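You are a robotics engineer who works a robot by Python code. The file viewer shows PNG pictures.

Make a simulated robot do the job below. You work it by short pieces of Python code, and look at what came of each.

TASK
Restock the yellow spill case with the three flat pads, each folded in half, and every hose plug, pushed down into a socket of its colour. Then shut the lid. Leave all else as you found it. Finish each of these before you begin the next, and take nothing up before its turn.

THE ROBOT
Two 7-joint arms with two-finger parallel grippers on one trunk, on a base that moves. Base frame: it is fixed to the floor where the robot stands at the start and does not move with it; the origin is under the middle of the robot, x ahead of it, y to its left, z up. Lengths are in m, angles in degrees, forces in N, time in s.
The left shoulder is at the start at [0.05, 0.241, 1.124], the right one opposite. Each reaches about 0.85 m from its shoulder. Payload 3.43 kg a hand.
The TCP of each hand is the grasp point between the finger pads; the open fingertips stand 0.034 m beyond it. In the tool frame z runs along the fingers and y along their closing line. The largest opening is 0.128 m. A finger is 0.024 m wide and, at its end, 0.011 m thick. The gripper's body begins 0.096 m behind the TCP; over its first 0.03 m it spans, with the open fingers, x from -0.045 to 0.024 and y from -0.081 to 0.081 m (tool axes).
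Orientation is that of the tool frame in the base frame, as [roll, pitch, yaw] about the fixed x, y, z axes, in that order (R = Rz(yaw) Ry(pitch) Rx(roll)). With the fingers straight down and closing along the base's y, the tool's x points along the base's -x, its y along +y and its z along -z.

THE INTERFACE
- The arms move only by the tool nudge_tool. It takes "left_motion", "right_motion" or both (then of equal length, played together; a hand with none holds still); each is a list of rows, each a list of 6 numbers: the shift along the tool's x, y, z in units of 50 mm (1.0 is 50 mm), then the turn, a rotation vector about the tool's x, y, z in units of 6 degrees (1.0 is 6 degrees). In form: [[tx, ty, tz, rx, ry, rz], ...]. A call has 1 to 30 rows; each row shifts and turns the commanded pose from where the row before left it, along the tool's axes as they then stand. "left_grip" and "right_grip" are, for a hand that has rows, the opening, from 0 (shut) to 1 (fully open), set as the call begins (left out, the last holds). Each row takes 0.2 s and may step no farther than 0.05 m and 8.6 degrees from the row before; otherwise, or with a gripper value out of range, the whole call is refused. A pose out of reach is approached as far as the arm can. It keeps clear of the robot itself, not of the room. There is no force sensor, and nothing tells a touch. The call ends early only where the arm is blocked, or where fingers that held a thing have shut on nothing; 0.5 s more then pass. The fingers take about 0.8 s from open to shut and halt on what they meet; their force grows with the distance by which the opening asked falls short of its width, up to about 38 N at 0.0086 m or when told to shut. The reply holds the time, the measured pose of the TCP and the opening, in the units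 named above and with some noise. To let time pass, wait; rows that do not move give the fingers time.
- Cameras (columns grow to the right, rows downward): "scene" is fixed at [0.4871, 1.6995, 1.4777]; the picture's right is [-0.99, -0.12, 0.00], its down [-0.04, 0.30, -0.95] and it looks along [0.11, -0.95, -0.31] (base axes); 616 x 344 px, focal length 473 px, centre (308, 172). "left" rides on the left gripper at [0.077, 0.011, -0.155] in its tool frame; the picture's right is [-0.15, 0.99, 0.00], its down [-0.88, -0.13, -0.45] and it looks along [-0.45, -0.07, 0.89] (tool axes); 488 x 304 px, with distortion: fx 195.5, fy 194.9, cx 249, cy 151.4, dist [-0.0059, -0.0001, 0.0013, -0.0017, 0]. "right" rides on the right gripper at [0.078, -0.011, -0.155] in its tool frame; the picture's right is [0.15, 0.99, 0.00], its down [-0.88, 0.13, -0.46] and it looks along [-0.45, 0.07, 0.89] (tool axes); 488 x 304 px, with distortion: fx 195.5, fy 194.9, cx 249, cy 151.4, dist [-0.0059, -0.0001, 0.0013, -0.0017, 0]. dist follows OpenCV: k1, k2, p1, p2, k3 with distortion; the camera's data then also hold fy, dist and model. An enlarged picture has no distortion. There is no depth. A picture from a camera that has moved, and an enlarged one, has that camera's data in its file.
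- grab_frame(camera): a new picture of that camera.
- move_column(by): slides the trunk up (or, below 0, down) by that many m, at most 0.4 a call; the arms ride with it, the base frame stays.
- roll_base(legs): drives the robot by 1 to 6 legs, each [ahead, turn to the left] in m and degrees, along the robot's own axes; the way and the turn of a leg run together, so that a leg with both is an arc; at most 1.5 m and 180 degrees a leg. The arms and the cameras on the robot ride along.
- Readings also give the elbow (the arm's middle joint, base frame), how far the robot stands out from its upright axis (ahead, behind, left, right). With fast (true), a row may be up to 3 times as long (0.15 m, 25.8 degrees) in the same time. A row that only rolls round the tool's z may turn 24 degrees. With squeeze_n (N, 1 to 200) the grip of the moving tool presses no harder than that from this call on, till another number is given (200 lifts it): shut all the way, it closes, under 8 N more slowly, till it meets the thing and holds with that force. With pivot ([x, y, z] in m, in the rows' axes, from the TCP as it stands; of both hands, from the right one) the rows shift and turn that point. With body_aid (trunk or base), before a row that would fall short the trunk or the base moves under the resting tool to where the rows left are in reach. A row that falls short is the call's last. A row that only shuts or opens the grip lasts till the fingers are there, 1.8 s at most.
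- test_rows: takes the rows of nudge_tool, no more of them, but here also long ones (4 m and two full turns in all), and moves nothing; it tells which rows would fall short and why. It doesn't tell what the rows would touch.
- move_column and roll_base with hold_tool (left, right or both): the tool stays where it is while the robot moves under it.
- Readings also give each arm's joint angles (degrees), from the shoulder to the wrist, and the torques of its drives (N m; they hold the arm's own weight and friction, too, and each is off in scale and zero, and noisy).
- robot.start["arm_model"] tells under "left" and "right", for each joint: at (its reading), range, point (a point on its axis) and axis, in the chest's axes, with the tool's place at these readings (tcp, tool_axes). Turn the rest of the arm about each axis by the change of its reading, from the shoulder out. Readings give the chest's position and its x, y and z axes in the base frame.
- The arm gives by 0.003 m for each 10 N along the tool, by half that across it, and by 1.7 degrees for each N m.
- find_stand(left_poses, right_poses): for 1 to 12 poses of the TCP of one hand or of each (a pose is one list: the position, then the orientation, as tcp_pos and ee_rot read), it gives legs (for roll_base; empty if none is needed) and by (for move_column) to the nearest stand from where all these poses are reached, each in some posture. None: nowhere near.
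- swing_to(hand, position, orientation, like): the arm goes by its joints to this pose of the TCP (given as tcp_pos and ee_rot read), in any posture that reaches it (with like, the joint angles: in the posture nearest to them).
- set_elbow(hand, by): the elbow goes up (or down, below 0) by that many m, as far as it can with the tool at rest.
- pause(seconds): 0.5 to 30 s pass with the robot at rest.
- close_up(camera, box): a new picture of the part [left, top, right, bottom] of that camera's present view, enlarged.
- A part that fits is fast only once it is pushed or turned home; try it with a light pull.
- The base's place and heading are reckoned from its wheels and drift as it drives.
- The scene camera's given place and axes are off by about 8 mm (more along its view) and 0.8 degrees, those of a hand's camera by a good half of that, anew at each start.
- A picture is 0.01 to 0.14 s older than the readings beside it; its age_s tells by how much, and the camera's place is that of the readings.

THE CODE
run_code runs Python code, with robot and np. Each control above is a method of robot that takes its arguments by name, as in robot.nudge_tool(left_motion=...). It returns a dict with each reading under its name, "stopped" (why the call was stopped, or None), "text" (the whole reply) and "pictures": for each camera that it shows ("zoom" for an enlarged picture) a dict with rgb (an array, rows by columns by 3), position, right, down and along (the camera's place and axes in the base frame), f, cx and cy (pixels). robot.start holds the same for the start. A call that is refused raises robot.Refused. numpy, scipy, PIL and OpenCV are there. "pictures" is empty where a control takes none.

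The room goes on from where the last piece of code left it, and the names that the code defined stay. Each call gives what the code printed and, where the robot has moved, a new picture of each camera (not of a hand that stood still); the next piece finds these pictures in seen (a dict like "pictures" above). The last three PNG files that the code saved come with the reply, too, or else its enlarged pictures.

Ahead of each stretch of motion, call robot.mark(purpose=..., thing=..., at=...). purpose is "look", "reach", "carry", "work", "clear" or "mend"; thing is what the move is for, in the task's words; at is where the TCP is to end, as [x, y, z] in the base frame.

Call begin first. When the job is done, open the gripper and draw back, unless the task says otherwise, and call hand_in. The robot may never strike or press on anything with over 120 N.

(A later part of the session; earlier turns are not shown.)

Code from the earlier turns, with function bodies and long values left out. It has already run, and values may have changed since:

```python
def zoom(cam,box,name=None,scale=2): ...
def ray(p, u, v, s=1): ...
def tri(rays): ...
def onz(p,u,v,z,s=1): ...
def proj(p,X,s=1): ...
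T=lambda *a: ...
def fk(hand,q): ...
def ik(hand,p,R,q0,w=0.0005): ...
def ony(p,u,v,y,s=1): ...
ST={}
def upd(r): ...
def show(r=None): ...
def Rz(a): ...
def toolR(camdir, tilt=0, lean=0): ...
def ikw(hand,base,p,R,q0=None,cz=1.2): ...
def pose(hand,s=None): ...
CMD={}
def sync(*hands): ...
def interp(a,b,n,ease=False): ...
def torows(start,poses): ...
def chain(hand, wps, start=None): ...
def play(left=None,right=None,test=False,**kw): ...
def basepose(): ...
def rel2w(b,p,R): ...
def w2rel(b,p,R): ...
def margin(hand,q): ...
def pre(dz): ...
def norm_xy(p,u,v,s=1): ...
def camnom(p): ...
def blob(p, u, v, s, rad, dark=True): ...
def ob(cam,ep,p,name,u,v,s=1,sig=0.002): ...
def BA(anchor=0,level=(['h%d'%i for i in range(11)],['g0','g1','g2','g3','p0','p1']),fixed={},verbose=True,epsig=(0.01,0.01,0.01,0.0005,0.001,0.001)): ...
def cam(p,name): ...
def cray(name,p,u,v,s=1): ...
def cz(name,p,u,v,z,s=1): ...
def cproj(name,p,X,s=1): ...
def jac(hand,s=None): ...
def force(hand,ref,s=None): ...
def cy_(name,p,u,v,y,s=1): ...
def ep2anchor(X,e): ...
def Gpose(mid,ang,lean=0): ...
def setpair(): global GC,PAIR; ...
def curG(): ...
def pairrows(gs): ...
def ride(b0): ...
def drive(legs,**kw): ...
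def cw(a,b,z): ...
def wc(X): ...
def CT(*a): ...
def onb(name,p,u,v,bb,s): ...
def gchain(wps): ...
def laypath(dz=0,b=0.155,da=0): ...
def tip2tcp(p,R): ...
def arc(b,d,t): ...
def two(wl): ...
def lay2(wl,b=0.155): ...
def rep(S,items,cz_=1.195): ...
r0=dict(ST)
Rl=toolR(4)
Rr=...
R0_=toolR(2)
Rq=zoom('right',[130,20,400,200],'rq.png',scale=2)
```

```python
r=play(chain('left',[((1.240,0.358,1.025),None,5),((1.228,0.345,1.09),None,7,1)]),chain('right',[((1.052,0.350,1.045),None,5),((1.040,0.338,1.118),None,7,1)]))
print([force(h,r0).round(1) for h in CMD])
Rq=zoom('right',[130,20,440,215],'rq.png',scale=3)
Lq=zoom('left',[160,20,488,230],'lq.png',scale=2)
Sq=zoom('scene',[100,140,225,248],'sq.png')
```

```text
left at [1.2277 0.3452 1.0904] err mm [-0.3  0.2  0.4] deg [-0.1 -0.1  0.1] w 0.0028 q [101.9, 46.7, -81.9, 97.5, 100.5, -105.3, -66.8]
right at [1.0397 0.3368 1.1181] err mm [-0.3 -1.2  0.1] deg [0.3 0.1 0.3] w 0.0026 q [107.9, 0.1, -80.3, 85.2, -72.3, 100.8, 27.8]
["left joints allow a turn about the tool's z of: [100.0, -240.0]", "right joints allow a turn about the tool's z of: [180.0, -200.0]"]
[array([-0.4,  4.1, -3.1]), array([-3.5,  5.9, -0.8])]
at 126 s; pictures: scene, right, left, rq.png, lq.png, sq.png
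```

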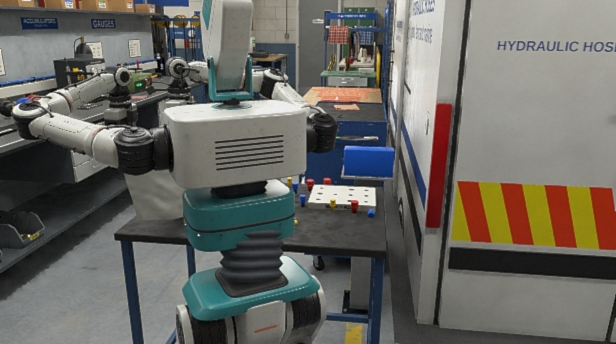

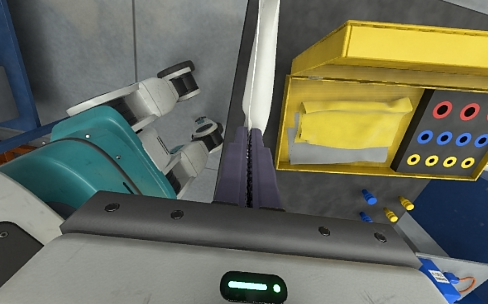

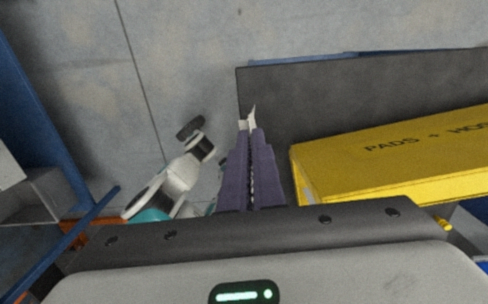

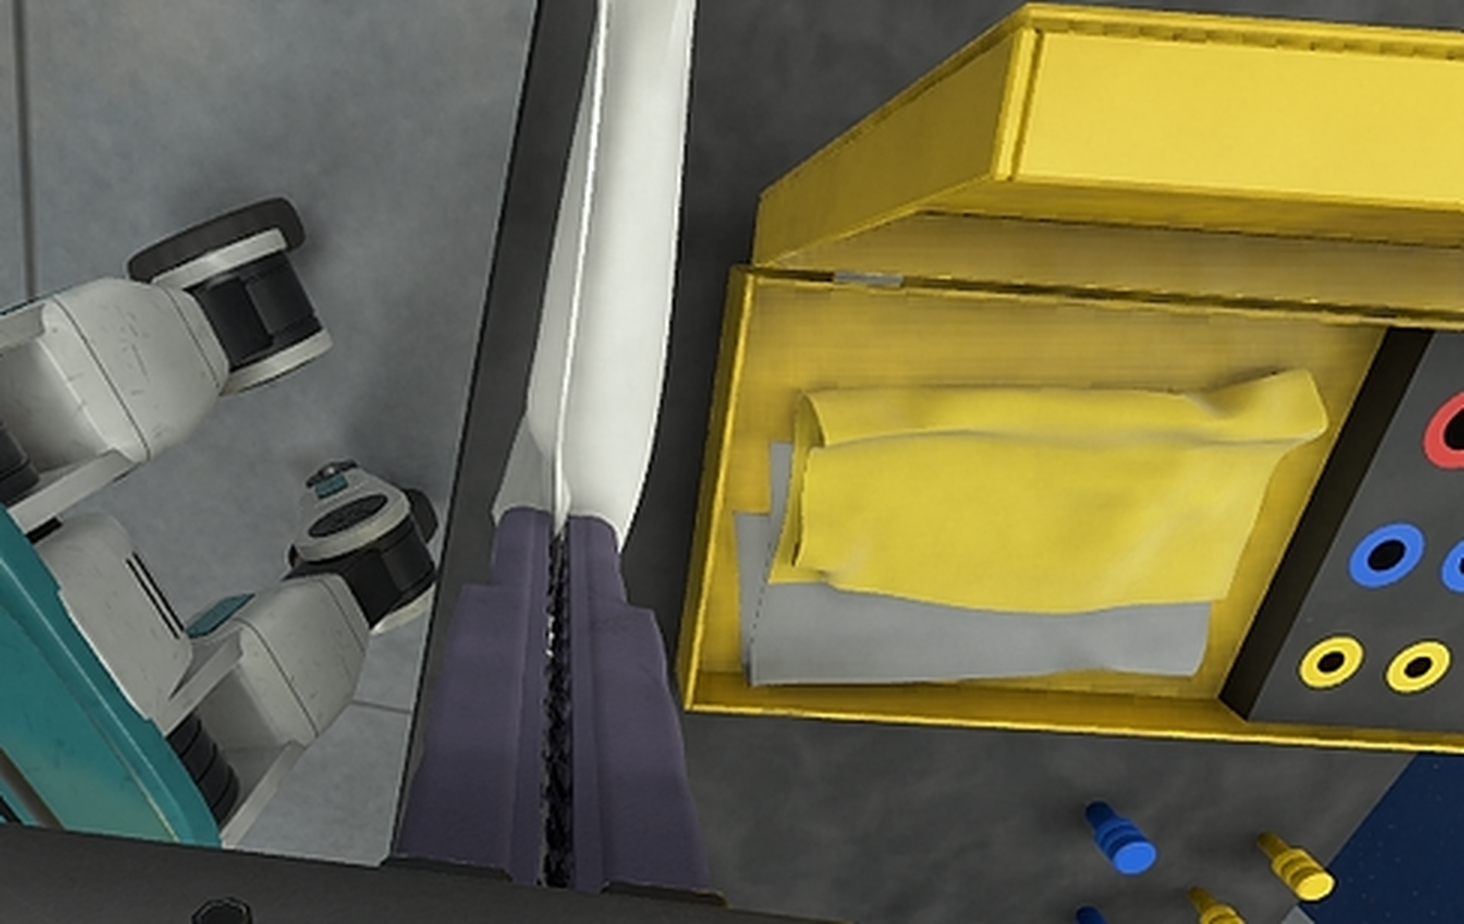

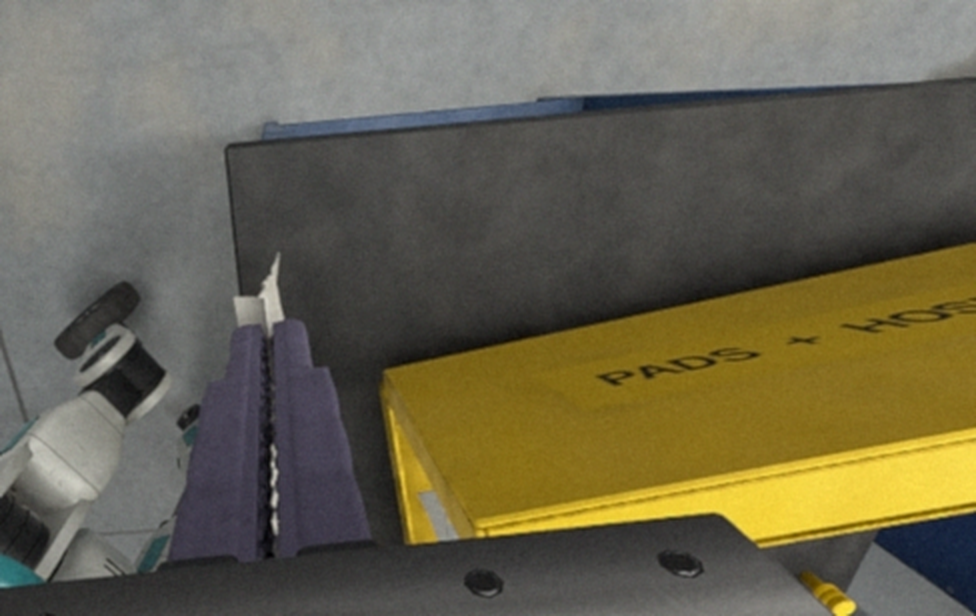

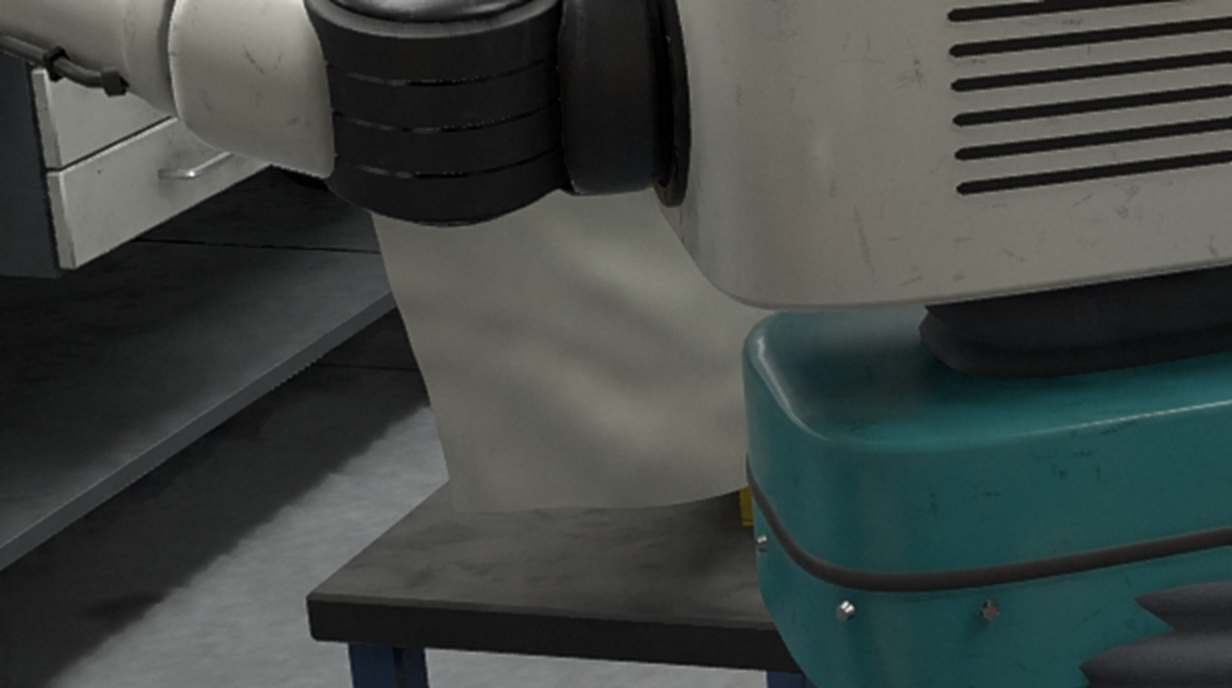

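```python
for u_,v_ in [(455,512),(560,508),(650,506),(740,490),(372,213),(420,380)]: print(ep2anchor(cy_('scene',Sq,u_,v_,0.333,2),0))
print('tri corner',tri([cray('left',Lq,278,252,2),(lambda o,d:(ep2anchor(o,0),ep2anchor(o+d,0)-ep2anchor(o,0)))(*cray('scene',Sq,455,512,2))]))
c0=cz('right',Rq,686,709,0.861,3); c1=cz('right',Rq,744,266,0.861,3); f=cz('right',Rq,1460,751,0.861,3)
print(c0,c1,f,np.linalg.norm(c1-c0),np.degrees(np.arctan2((c1-c0)[1],(c1-c0)[0])),np.degrees(np.arctan2((f-c0)[0],-(f-c0)[1])))
print('lid top corner',CT(('right',Rq,1027,8,3),('left',Lq,472,524,2)))
print('flap',[cray('left',Lq,234,297,2)])
Lr=zoom('left',[215,90,285,140],'lr.png',scale=2)
Rr_=zoom('right',[200,0,300,140],'rr.png',scale=3)
```

```text
[1.2193 0.3352 0.8529]
[1.1616 0.3359 0.8585]
[1.1127 0.3364 0.8624]
[1.0637 0.337  0.8741]
[1.2461 0.3349 1.0152]
[1.2304 0.3351 0.9258]
tri corner (array([1.2173, 0.3402, 0.8549]), [0.0006, 0.0006])
[0.8754 0.2342 0.861 ] [1.0961 0.2663 0.861 ] [ 0.9323 -0.1848  0.861 ] 0.22295557631654678 8.277578054523827 7.727796797682767
lid top corner (array([1.1608, 0.2745, 1.0816]), [0.0024, 0.0024])
flap [(array([1.3091, 0.3389, 1.2474]), array([-0.2917,  0.0882, -0.9524]))]
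at 127 s; pictures: lr.png, rr.png
```

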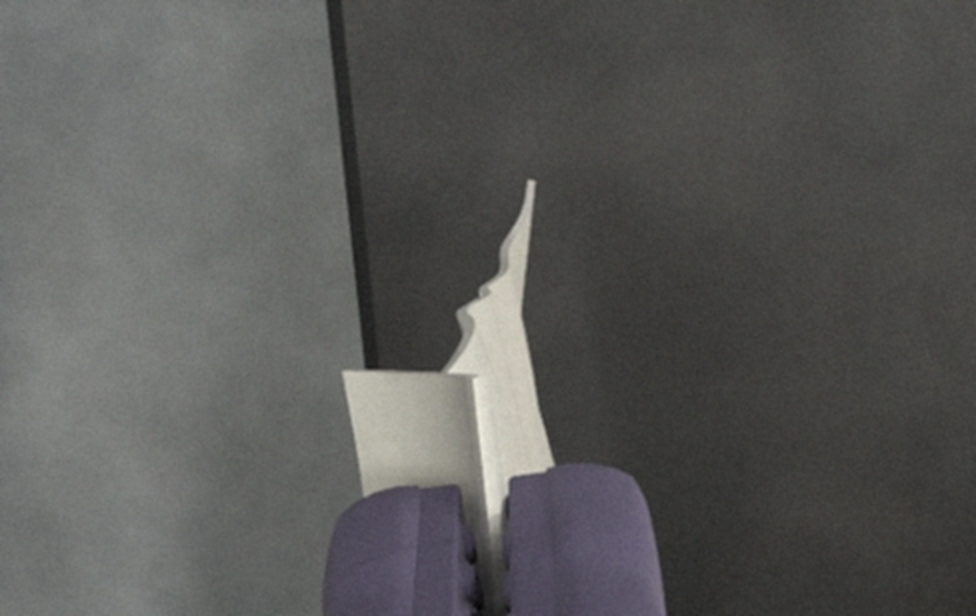

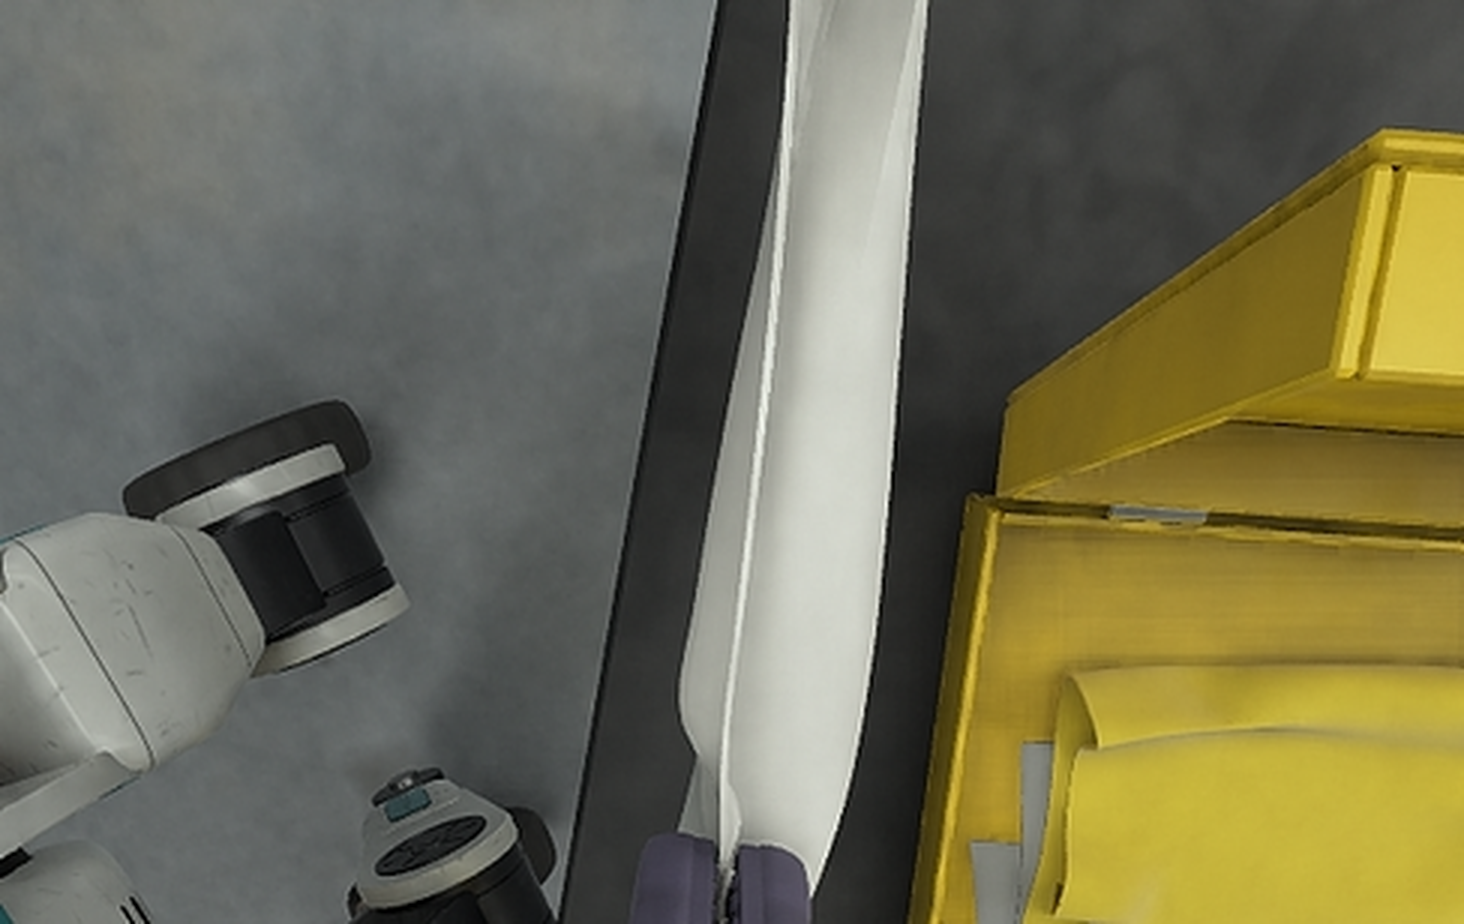

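```python
CASE=dict(o=np.array([0.877,0.234,0.0]),ang=8.0,floor=0.822)
Rt=toolR(0)
PAIR={'left':(tip2tcp([0.0945,0,0],Rt),Rt),'right':(tip2tcp([-0.0945,0,0.008],Rt),Rt)}
b=basepose(); S=arc(b,0.045,0); print(S)
gt=rel2w(b,*w2rel(S,*Gpose(cw(0.15,0.152,1.085),98,10))); print(gt[0])
wps=[(Gpose((1.085,0.335,1.08),14,0),3),(Gpose((1.025,0.30,1.085),42,2),4),(Gpose((1.0,0.225,1.085),72,6),4),(gt,5)]
g0=wps[0][0]; first=pairrows([g0])
Lp=interp(CMD['left'],first[0][0],3); Rp=interp(CMD['right'],first[1][0],3)
gs=[];a=g0
for g,n in wps[1:]: gs+=interp(a,g,n); a=g
l2,r2=pairrows(gs); Lp+=l2; Rp+=r2
r=play(Lp,Rp,test=True)
```

```text
[  0.8087   0.5774 -58.4   ]
[1.0231 0.1427 1.085 ]
every row is in reach
at 127 s; pictures: scene
```

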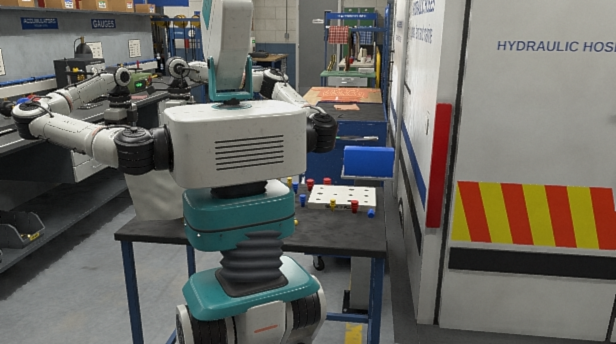

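```python
robot.mark(purpose='carry',thing='white pad',at=[float(v) for v in cw(0.145,0.057,1.118)])
r=play(Lp,Rp)
if not r['stopped']: r=drive([[0.045,0]])
print('G',wc(curG()[0]))
Ls=zoom('left',[100,0,440,215],'ls.png',scale=3)
Rs=zoom('right',[100,0,440,215],'rs.png',scale=3)
```

```text
left at [1.0044 0.2355 1.1187] err mm [0.3 0.1 0.2] deg [ 0.3  0.  -0. ] w 0.0028 q [117.9, 2.3, -96.6, 78.3, 112.2, -98.8, 50.3]
right at [1.0296 0.0465 1.1268] err mm [ 0.6 -1.6  0.4] deg [-0.   0.3 -0.3] w 0.0026 q [103.3, 9.6, -80.2, 43.3, -84.5, 99.3, -119.9]
["left joints allow a turn about the tool's z of: [220.0, -150.0]", "right joints allow a turn about the tool's z of: [290.0, -50.0]"]
base [  0.8098   0.575  -58.5   ] stopped None {'left': array([-0.001 ,  0.0032,  0.0002]), 'right': array([-0.001 ,  0.0024, -0.0002])} []
G [0.1494 0.1515 1.0854]
at 133 s; pictures: scene, right, left, ls.png, rs.png
```

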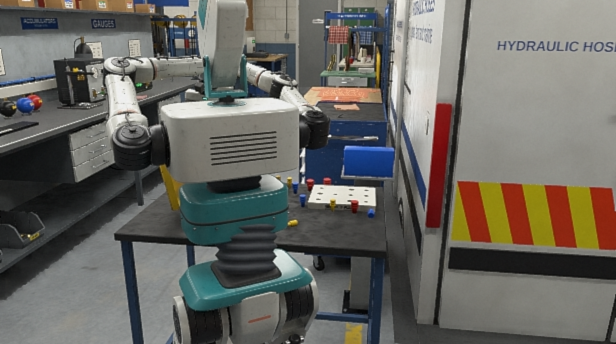

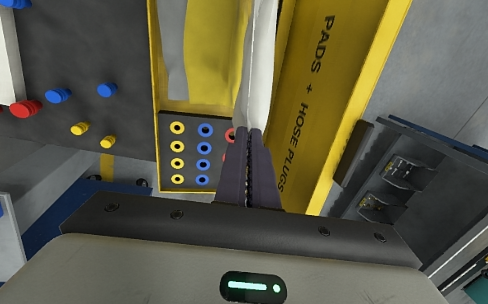

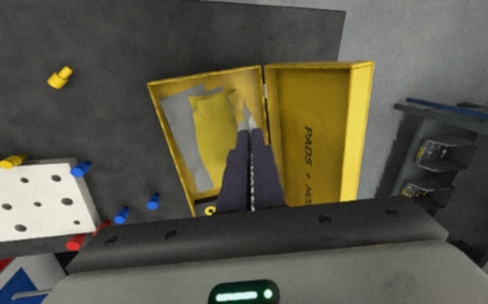

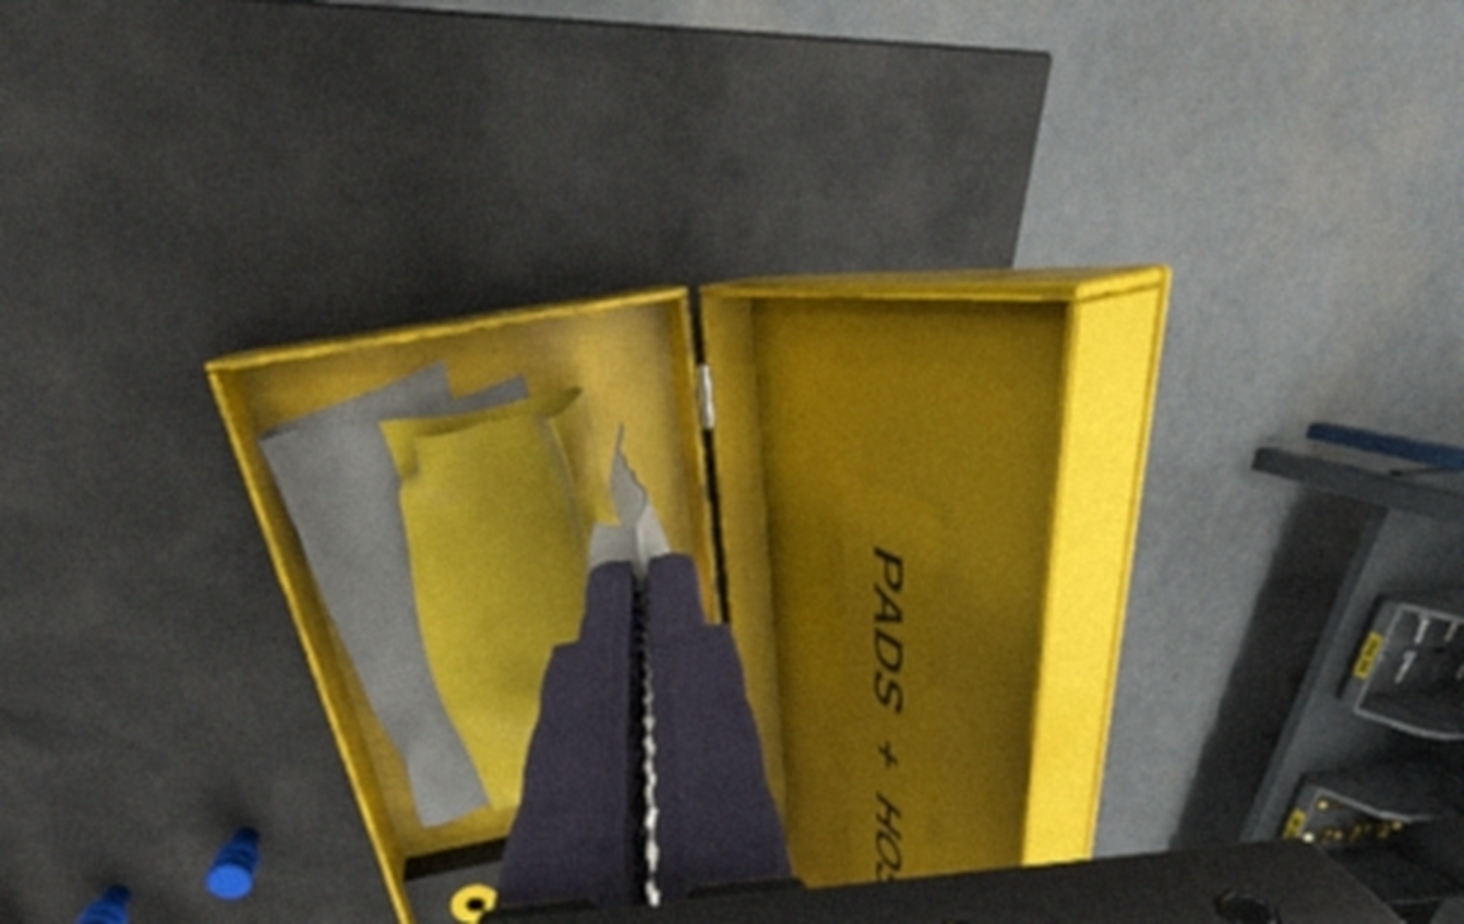

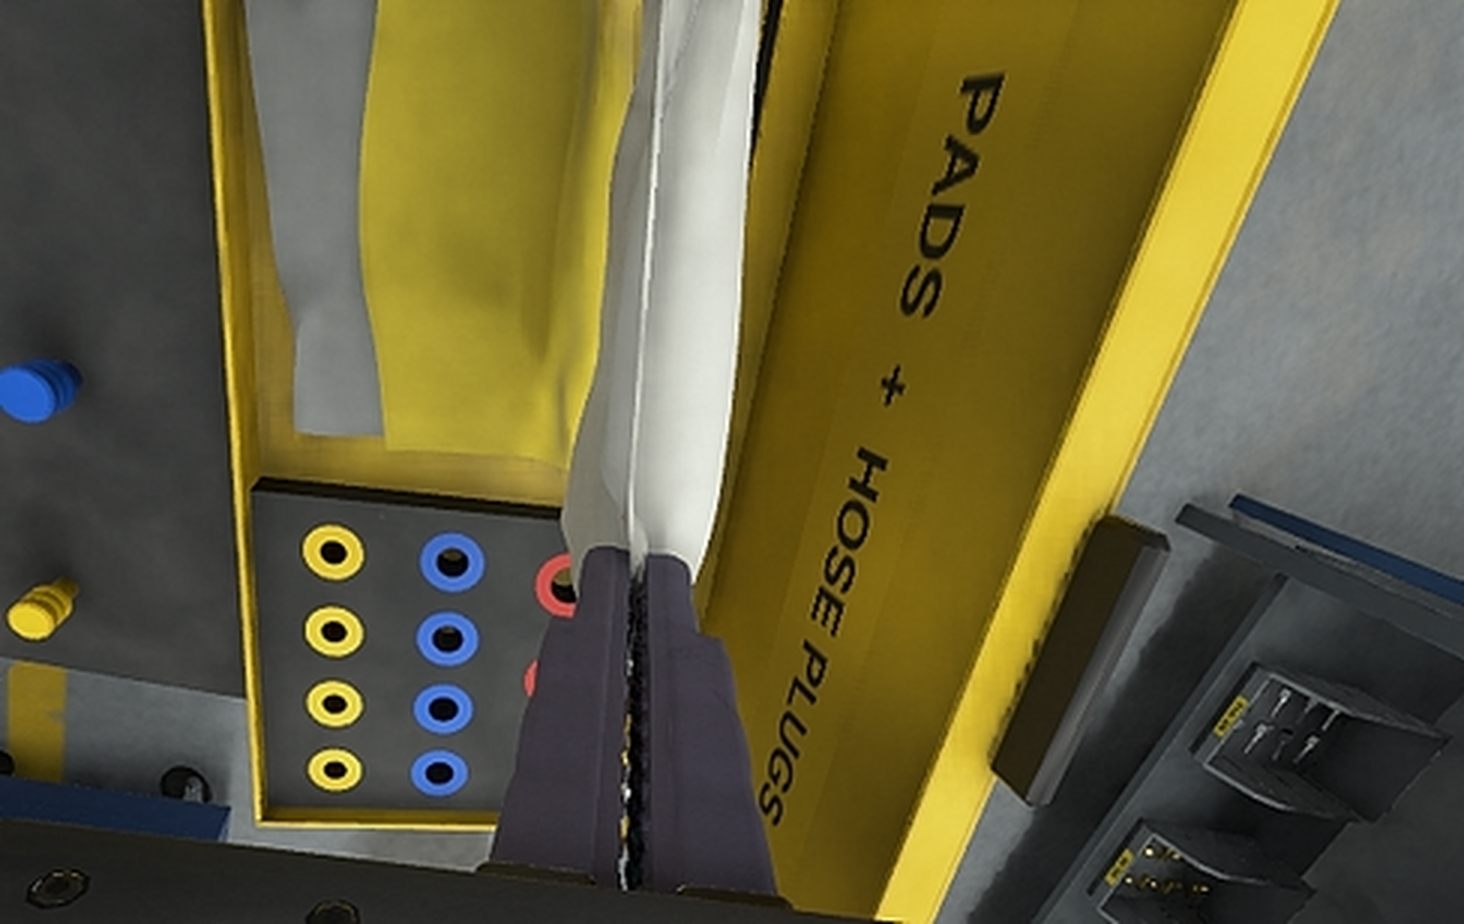

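```python
print('c0,c1',wc(cz('left',Ls,206,364,0.861,3)),wc(cz('left',Ls,687,287,0.861,3)),'far front',wc(cz('right',Rs,257,825,0.861,3)))
print('white corner',wc(cz('left',Ls,621,425,0.883,3)))
A=98
gs=gchain([(Gpose(cw(a,0.152,z),A,ln),n) for a,z,ln,n in [(0.175,1.062,12,2),(0.165,1.042,12,2),(0.105,1.022,7,4),(0.065,0.99,2,3),(0.035,0.955,-3,3),(0.018,0.926,-6,3)]])
r=play(*pairrows(gs),test=True)
if 'every row' in r['text']:
    robot.mark(purpose='work',thing='white pad (fold into the tray)',at=[float(v) for v in cw(0.022,0.057,0.96)])
    r=play(*pairrows(gs))
    Lt=zoom('left',[170,20,390,190],'lt.png',scale=3)
    Rt_=zoom('right',[170,0,420,190],'rt.png',scale=3)
```

```text
c0,c1 [-0.0013 -0.0018  0.861 ] [ 0.2191 -0.0001  0.861 ] far front [-0.0032  0.5168  0.861 ]
white corner [0.1757 0.0527 0.883 ]
every row is in reach
left at [0.9059 0.1799 0.9602] err mm [-0.4 -0.2  0.4] deg [-0.1 -0.1  0. ] w 0.0028 q [99.5, -5.6, -100.4, 81.2, 104.1, -75.2, 60.7]
right at [ 0.9329 -0.0075  0.9675] err mm [-0.6 -0.5 -0.3] deg [-0.1 -0.   0.1] w 0.0026 q [90.8, 26.7, -89.8, 68.6, -92.1, 96.2, -114.7]
["left joints allow a turn about the tool's z of: [230.0, -120.0]", "right joints allow a turn about the tool's z of: [280.0, -50.0]"]
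at 137 s; pictures: scene, right, left, lt.png, rt.png
```

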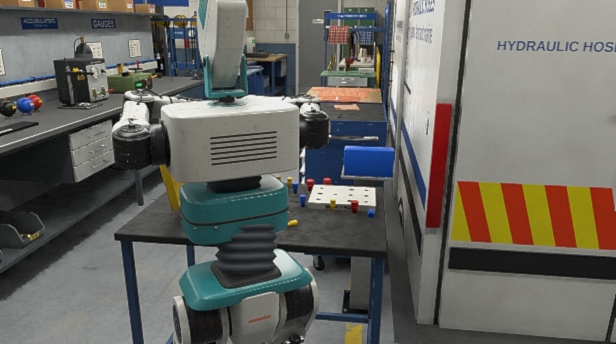

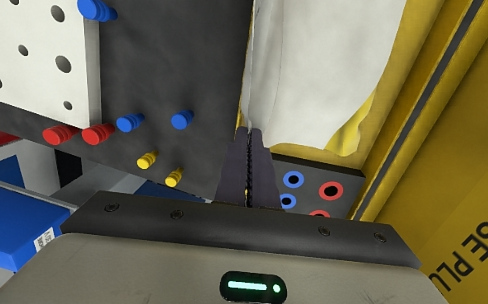

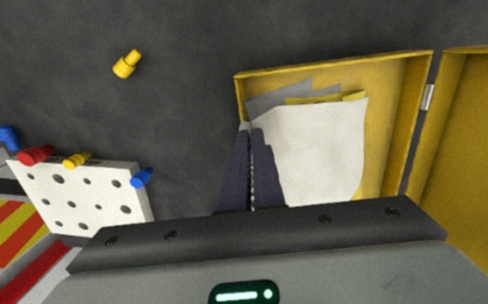

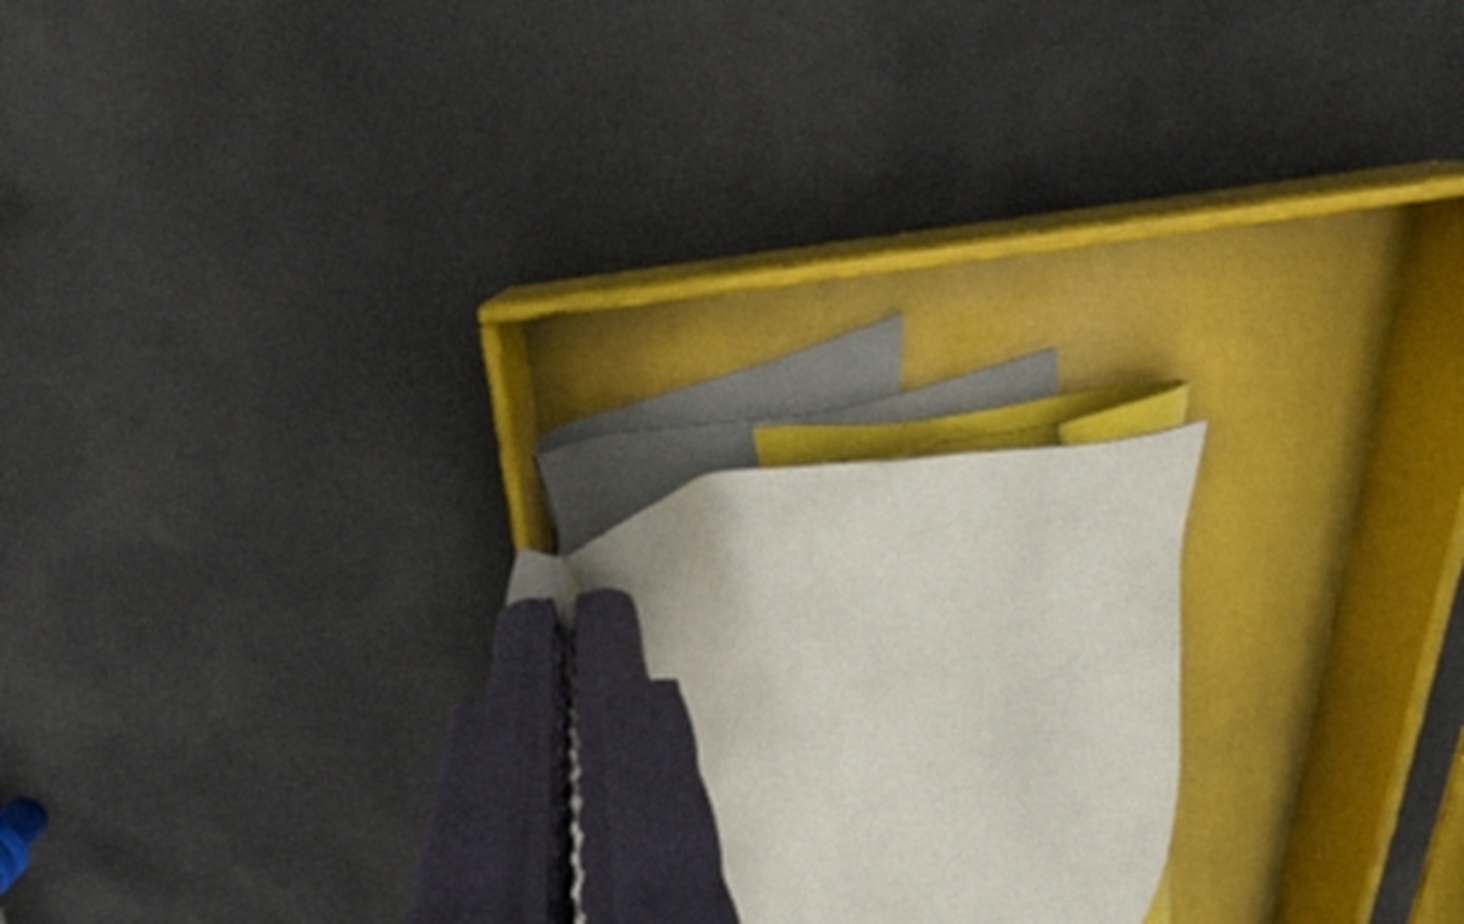

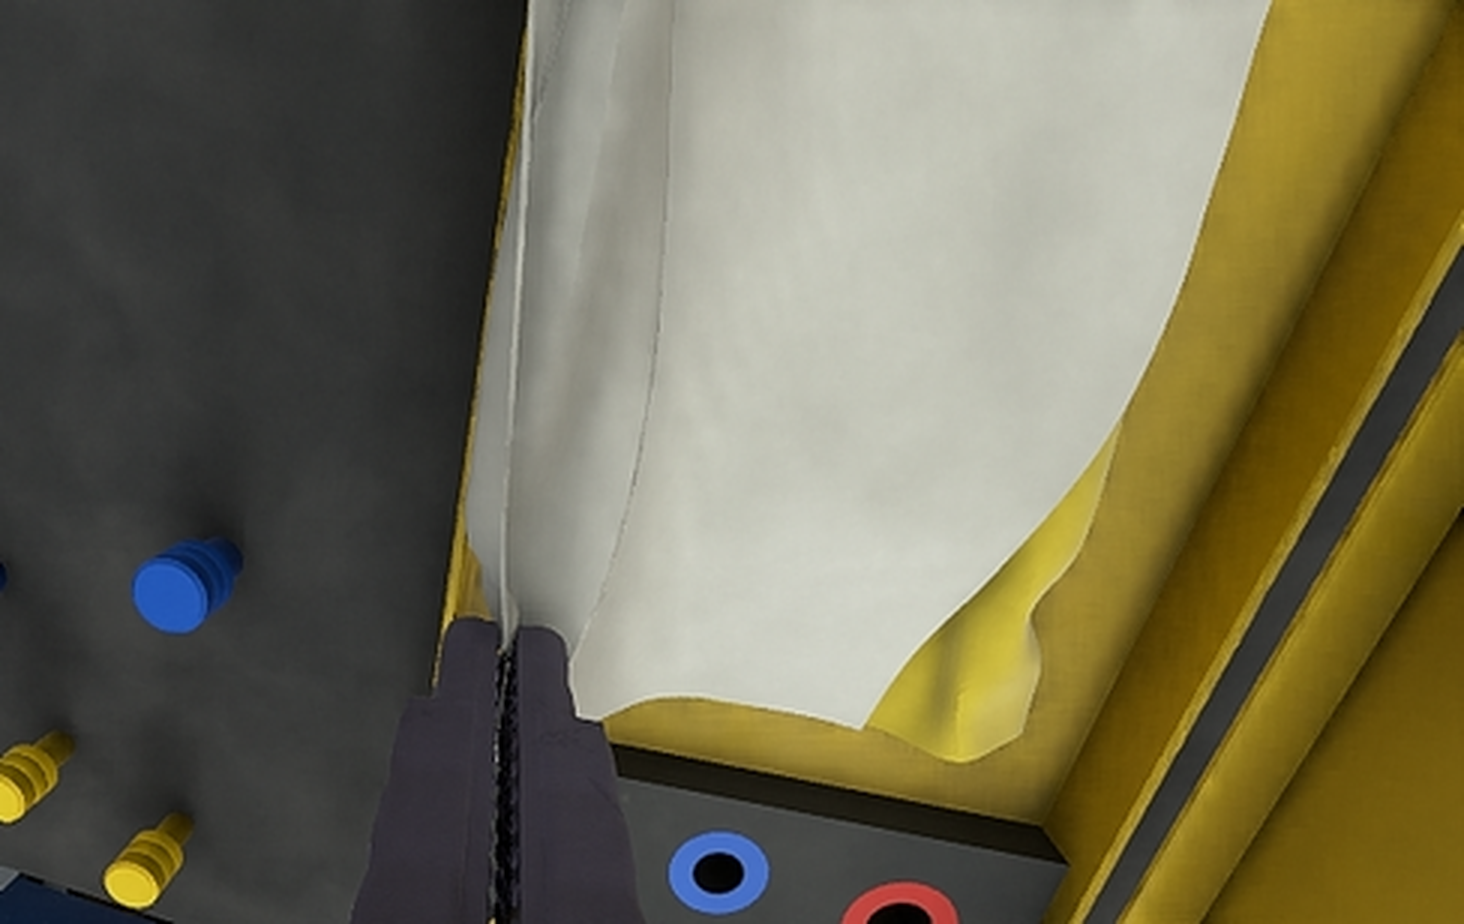

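```python
for z in (0.838,0.846):
    print(z,'near corner',wc(cz('left',Lt,1206,421,z,3)),'edge',[wc(cz('left',Lt,u_,v_,z,3))[:2] for u_,v_ in [(1181,570),(1180,760),(1145,920)]])
print('far corner',wc(cz('right',Rt_,862,728,0.831,3)),'edge',[wc(cz('right',Rt_,u_,v_,0.842,3))[:2] for u_,v_ in [(930,630),(1060,500),(1170,320),(1268,2)]],'side',wc(cz('right',Rt_,680,697,0.833,3)))
print('near side',wc(cz('left',Lt,900,460,0.836,3)),wc(cz('left',Lt,712,473,0.84,3)))
```

```text
0.838 near corner [0.1685 0.0497 0.838 ] edge [array([0.1672, 0.0883]), array([0.1734, 0.1464]), array([0.1697, 0.2035])]
0.846 near corner [0.1651 0.0476 0.846 ] edge [array([0.1637, 0.0851]), array([0.1698, 0.1415]), array([0.1661, 0.197 ])]
far corner [0.1386 0.2867 0.831 ] edge [array([0.1439, 0.2462]), array([0.1654, 0.2022]), array([0.1737, 0.1533]), array([0.1649, 0.087 ])] side [0.0763 0.2868 0.833 ]
near side [0.0963 0.0513 0.836 ] [0.0481 0.048  0.84  ]
at 137 s; pictures: none, as the robot has not moved
```

```python
gs=gchain([(Gpose(cw(a,b_,z),A_,ln),n) for a,b_,z,A_,ln,n in [(0.026,0.155,0.917,97.5,-6,2),(0.052,0.160,0.908,96.5,-6,2),(0.085,0.164,0.887,95,-6,3),(0.112,0.166,0.862,94.1,-6,3)]])
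r=play(*pairrows(gs),test=True)
if 'every row' in r['text']:
    robot.mark(purpose='work',thing='white pad (fold into the tray)',at=[float(v) for v in cw(0.122,0.072,0.896)])
    r=play(*pairrows(gs))
    Lt=zoom('left',[130,40,350,190],'lt.png',scale=3)
    Rt_=zoom('right',[130,0,380,190],'rt.png',scale=3)
```

```text
every row is in reach
left at [1.0083 0.1798 0.8961] err mm [0.5 0.1 0.3] deg [-0.1 -0.   0.3] w 0.0028 q [93.3, 7.0, -105.7, 83.1, 99.4, -70.8, 46.5]
right at [ 1.023  -0.0085  0.904 ] err mm [0.9 0.2 0.2] deg [-0.4 -0.  -0.1] w 0.0026 q [85.1, 4.7, -91.7, 37.4, -94.6, 89.9, -119.4]
["left joints allow a turn about the tool's z of: [210.0, -130.0]", "right joints allow a turn about the tool's z of: [290.0, -50.0]"]
at 140 s; pictures: scene, right, left, lt.png, rt.png
```

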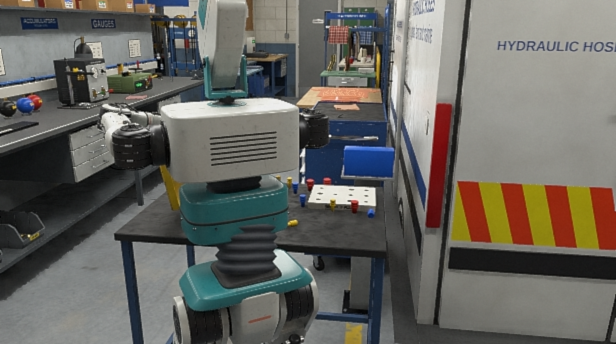

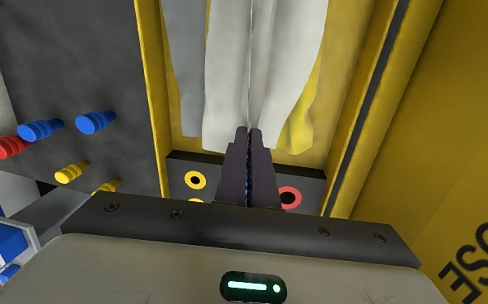

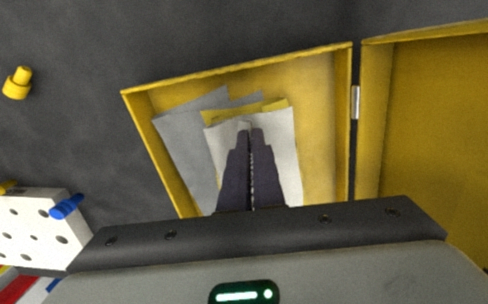

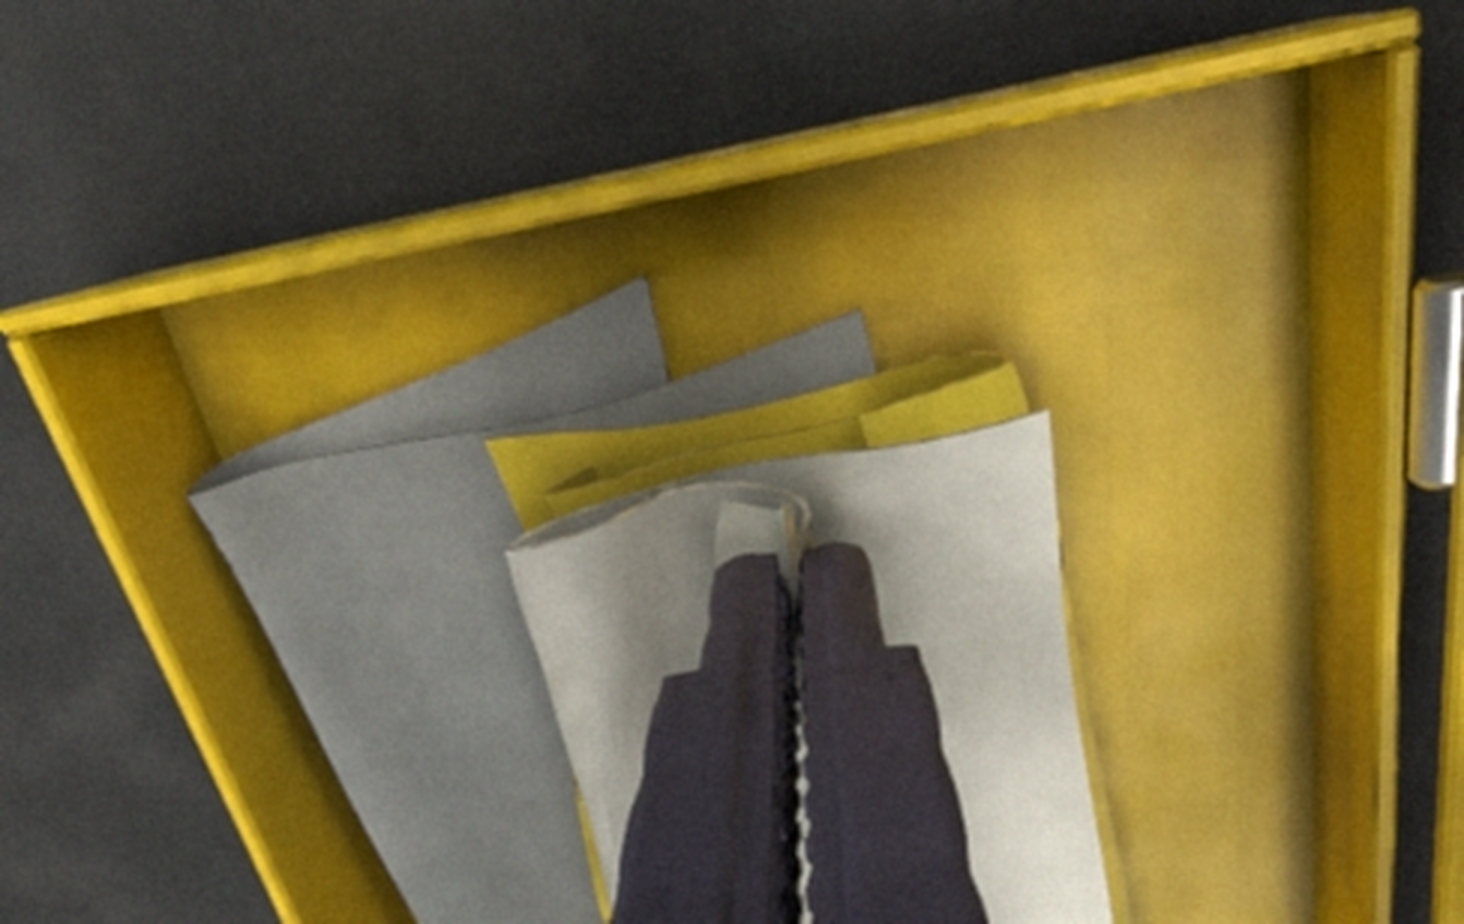

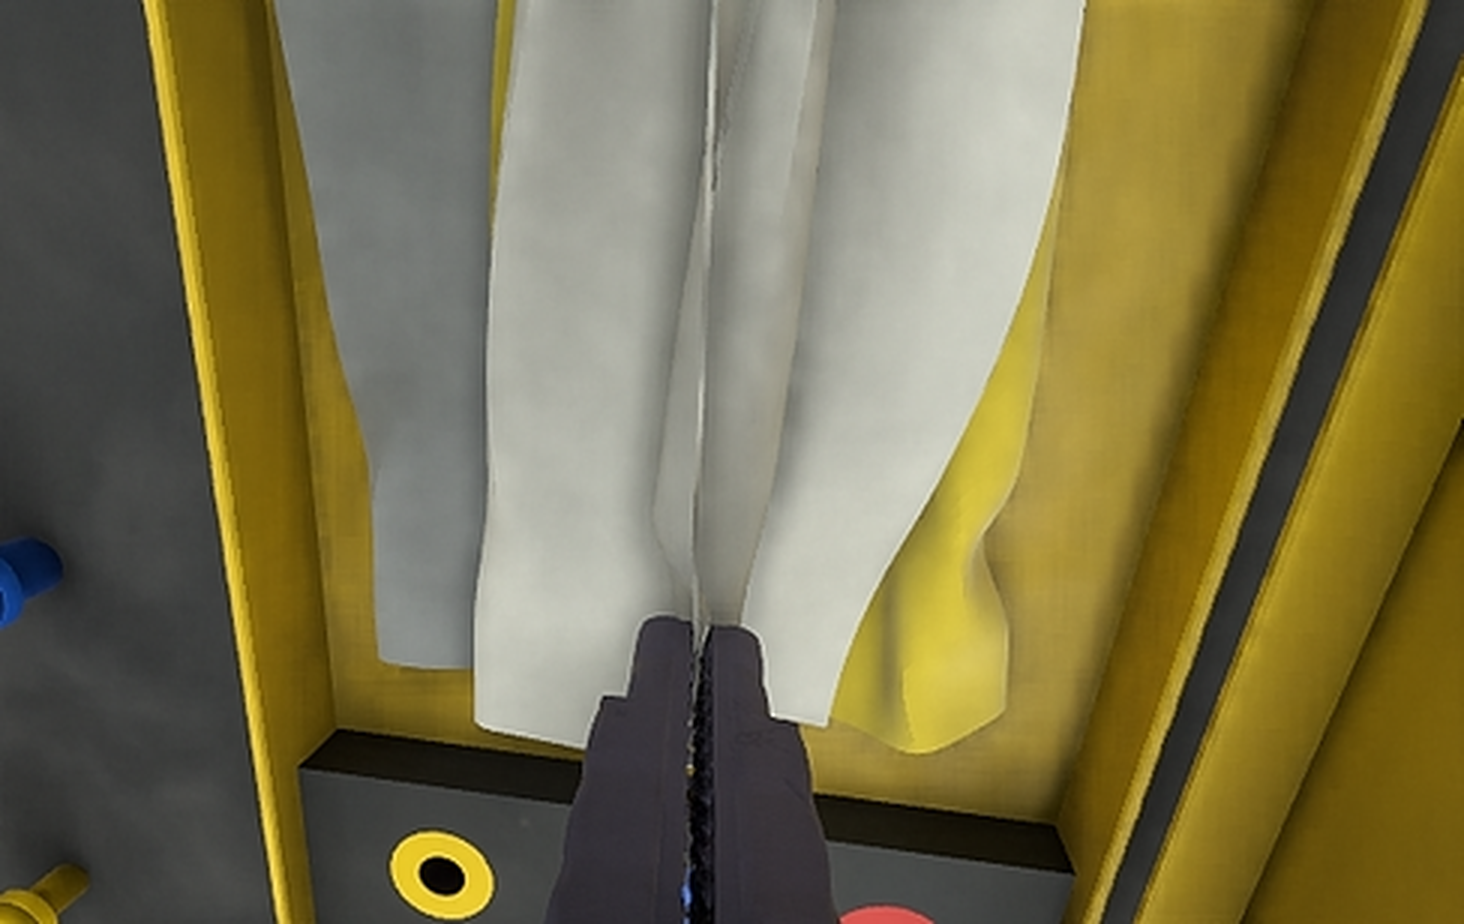

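```python
print('near fold',wc(cz('left',Lt,506,550,0.842,3)),'near corner',wc(cz('left',Lt,1048,410,0.842,3)),'top bulge',wc(cz('left',Lt,808,510,0.85,3)))
print('fold R',[wc(cz('right',Rt_,u_,v_,0.84,3))[:2] for u_,v_ in [(475,720),(486,500),(487,300),(515,5)]],'far corner',wc(cz('right',Rt_,828,725,0.831,3)))
print('bulge R',[wc(cz('right',Rt_,u_,v_,0.85,3))[:2] for u_,v_ in [(745,600),(785,420),(820,100)]],'side',wc(cz('right',Rt_,585,748,0.835,3)))
print('tips',[wc(pose(h)[0]+pose(h)[1][:,2]*0.034) for h in CMD])
```

```text
near fold [0.062  0.0583 0.842 ] near corner [0.1659 0.0496 0.842 ] top bulge [0.1224 0.0577 0.85  ]
fold R [array([0.0475, 0.2958]), array([0.0519, 0.2355]), array([0.0531, 0.1911]), array([0.0598, 0.138 ])] far corner [0.1429 0.2887 0.831 ]
bulge R [array([0.1175, 0.2499]), array([0.1219, 0.2086]), array([0.1213, 0.1507])] side [0.0771 0.3028 0.835 ]
tips [array([0.1189, 0.0718, 0.8623]), array([0.1073, 0.2604, 0.8702])]
at 140 s; pictures: none, as the robot has not moved
```

```python
gs=gchain([(Gpose(cw(a,b_,z),A_,ln),n) for a,b_,z,A_,ln,n in [(0.088,0.165,0.890,94,-6,2),(0.05,0.163,0.912,93.5,-6,2),(0.022,0.162,0.912,93,-6,2),(0.022,0.162,0.897,93,-6,2),(0.052,0.163,0.893,93,-6,2),(0.084,0.164,0.880,93.5,-6,3),(0.107,0.164,0.862,94,-6,3)]])
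robot.mark(purpose='mend',thing='white pad (centre the fold)',at=[float(v) for v in cw(0.117,0.07,0.896)])
r=play(*pairrows(gs))
Lt=zoom('left',[130,40,350,190],'lt.png',scale=3)
Rt_=zoom('right',[130,0,380,190],'rt.png',scale=3)
```

```text
left at [1.0032 0.1809 0.8964] err mm [ 0.5 -0.1  0.6] deg [-0.   0.2 -0. ] w 0.0028 q [93.6, 6.4, -106.2, 83.3, 99.9, -70.2, 46.7]
right at [ 1.0171 -0.0077  0.9039] err mm [ 0.3 -0.2  0.1] deg [-0.2  0.2  0.1] w 0.0026 q [84.9, 6.5, -91.6, 40.2, -94.7, 90.1, -118.4]
["left joints allow a turn about the tool's z of: [220.0, -130.0]", "right joints allow a turn about the tool's z of: [290.0, -50.0]"]
at 143 s; pictures: scene, right, left, lt.png, rt.png
```

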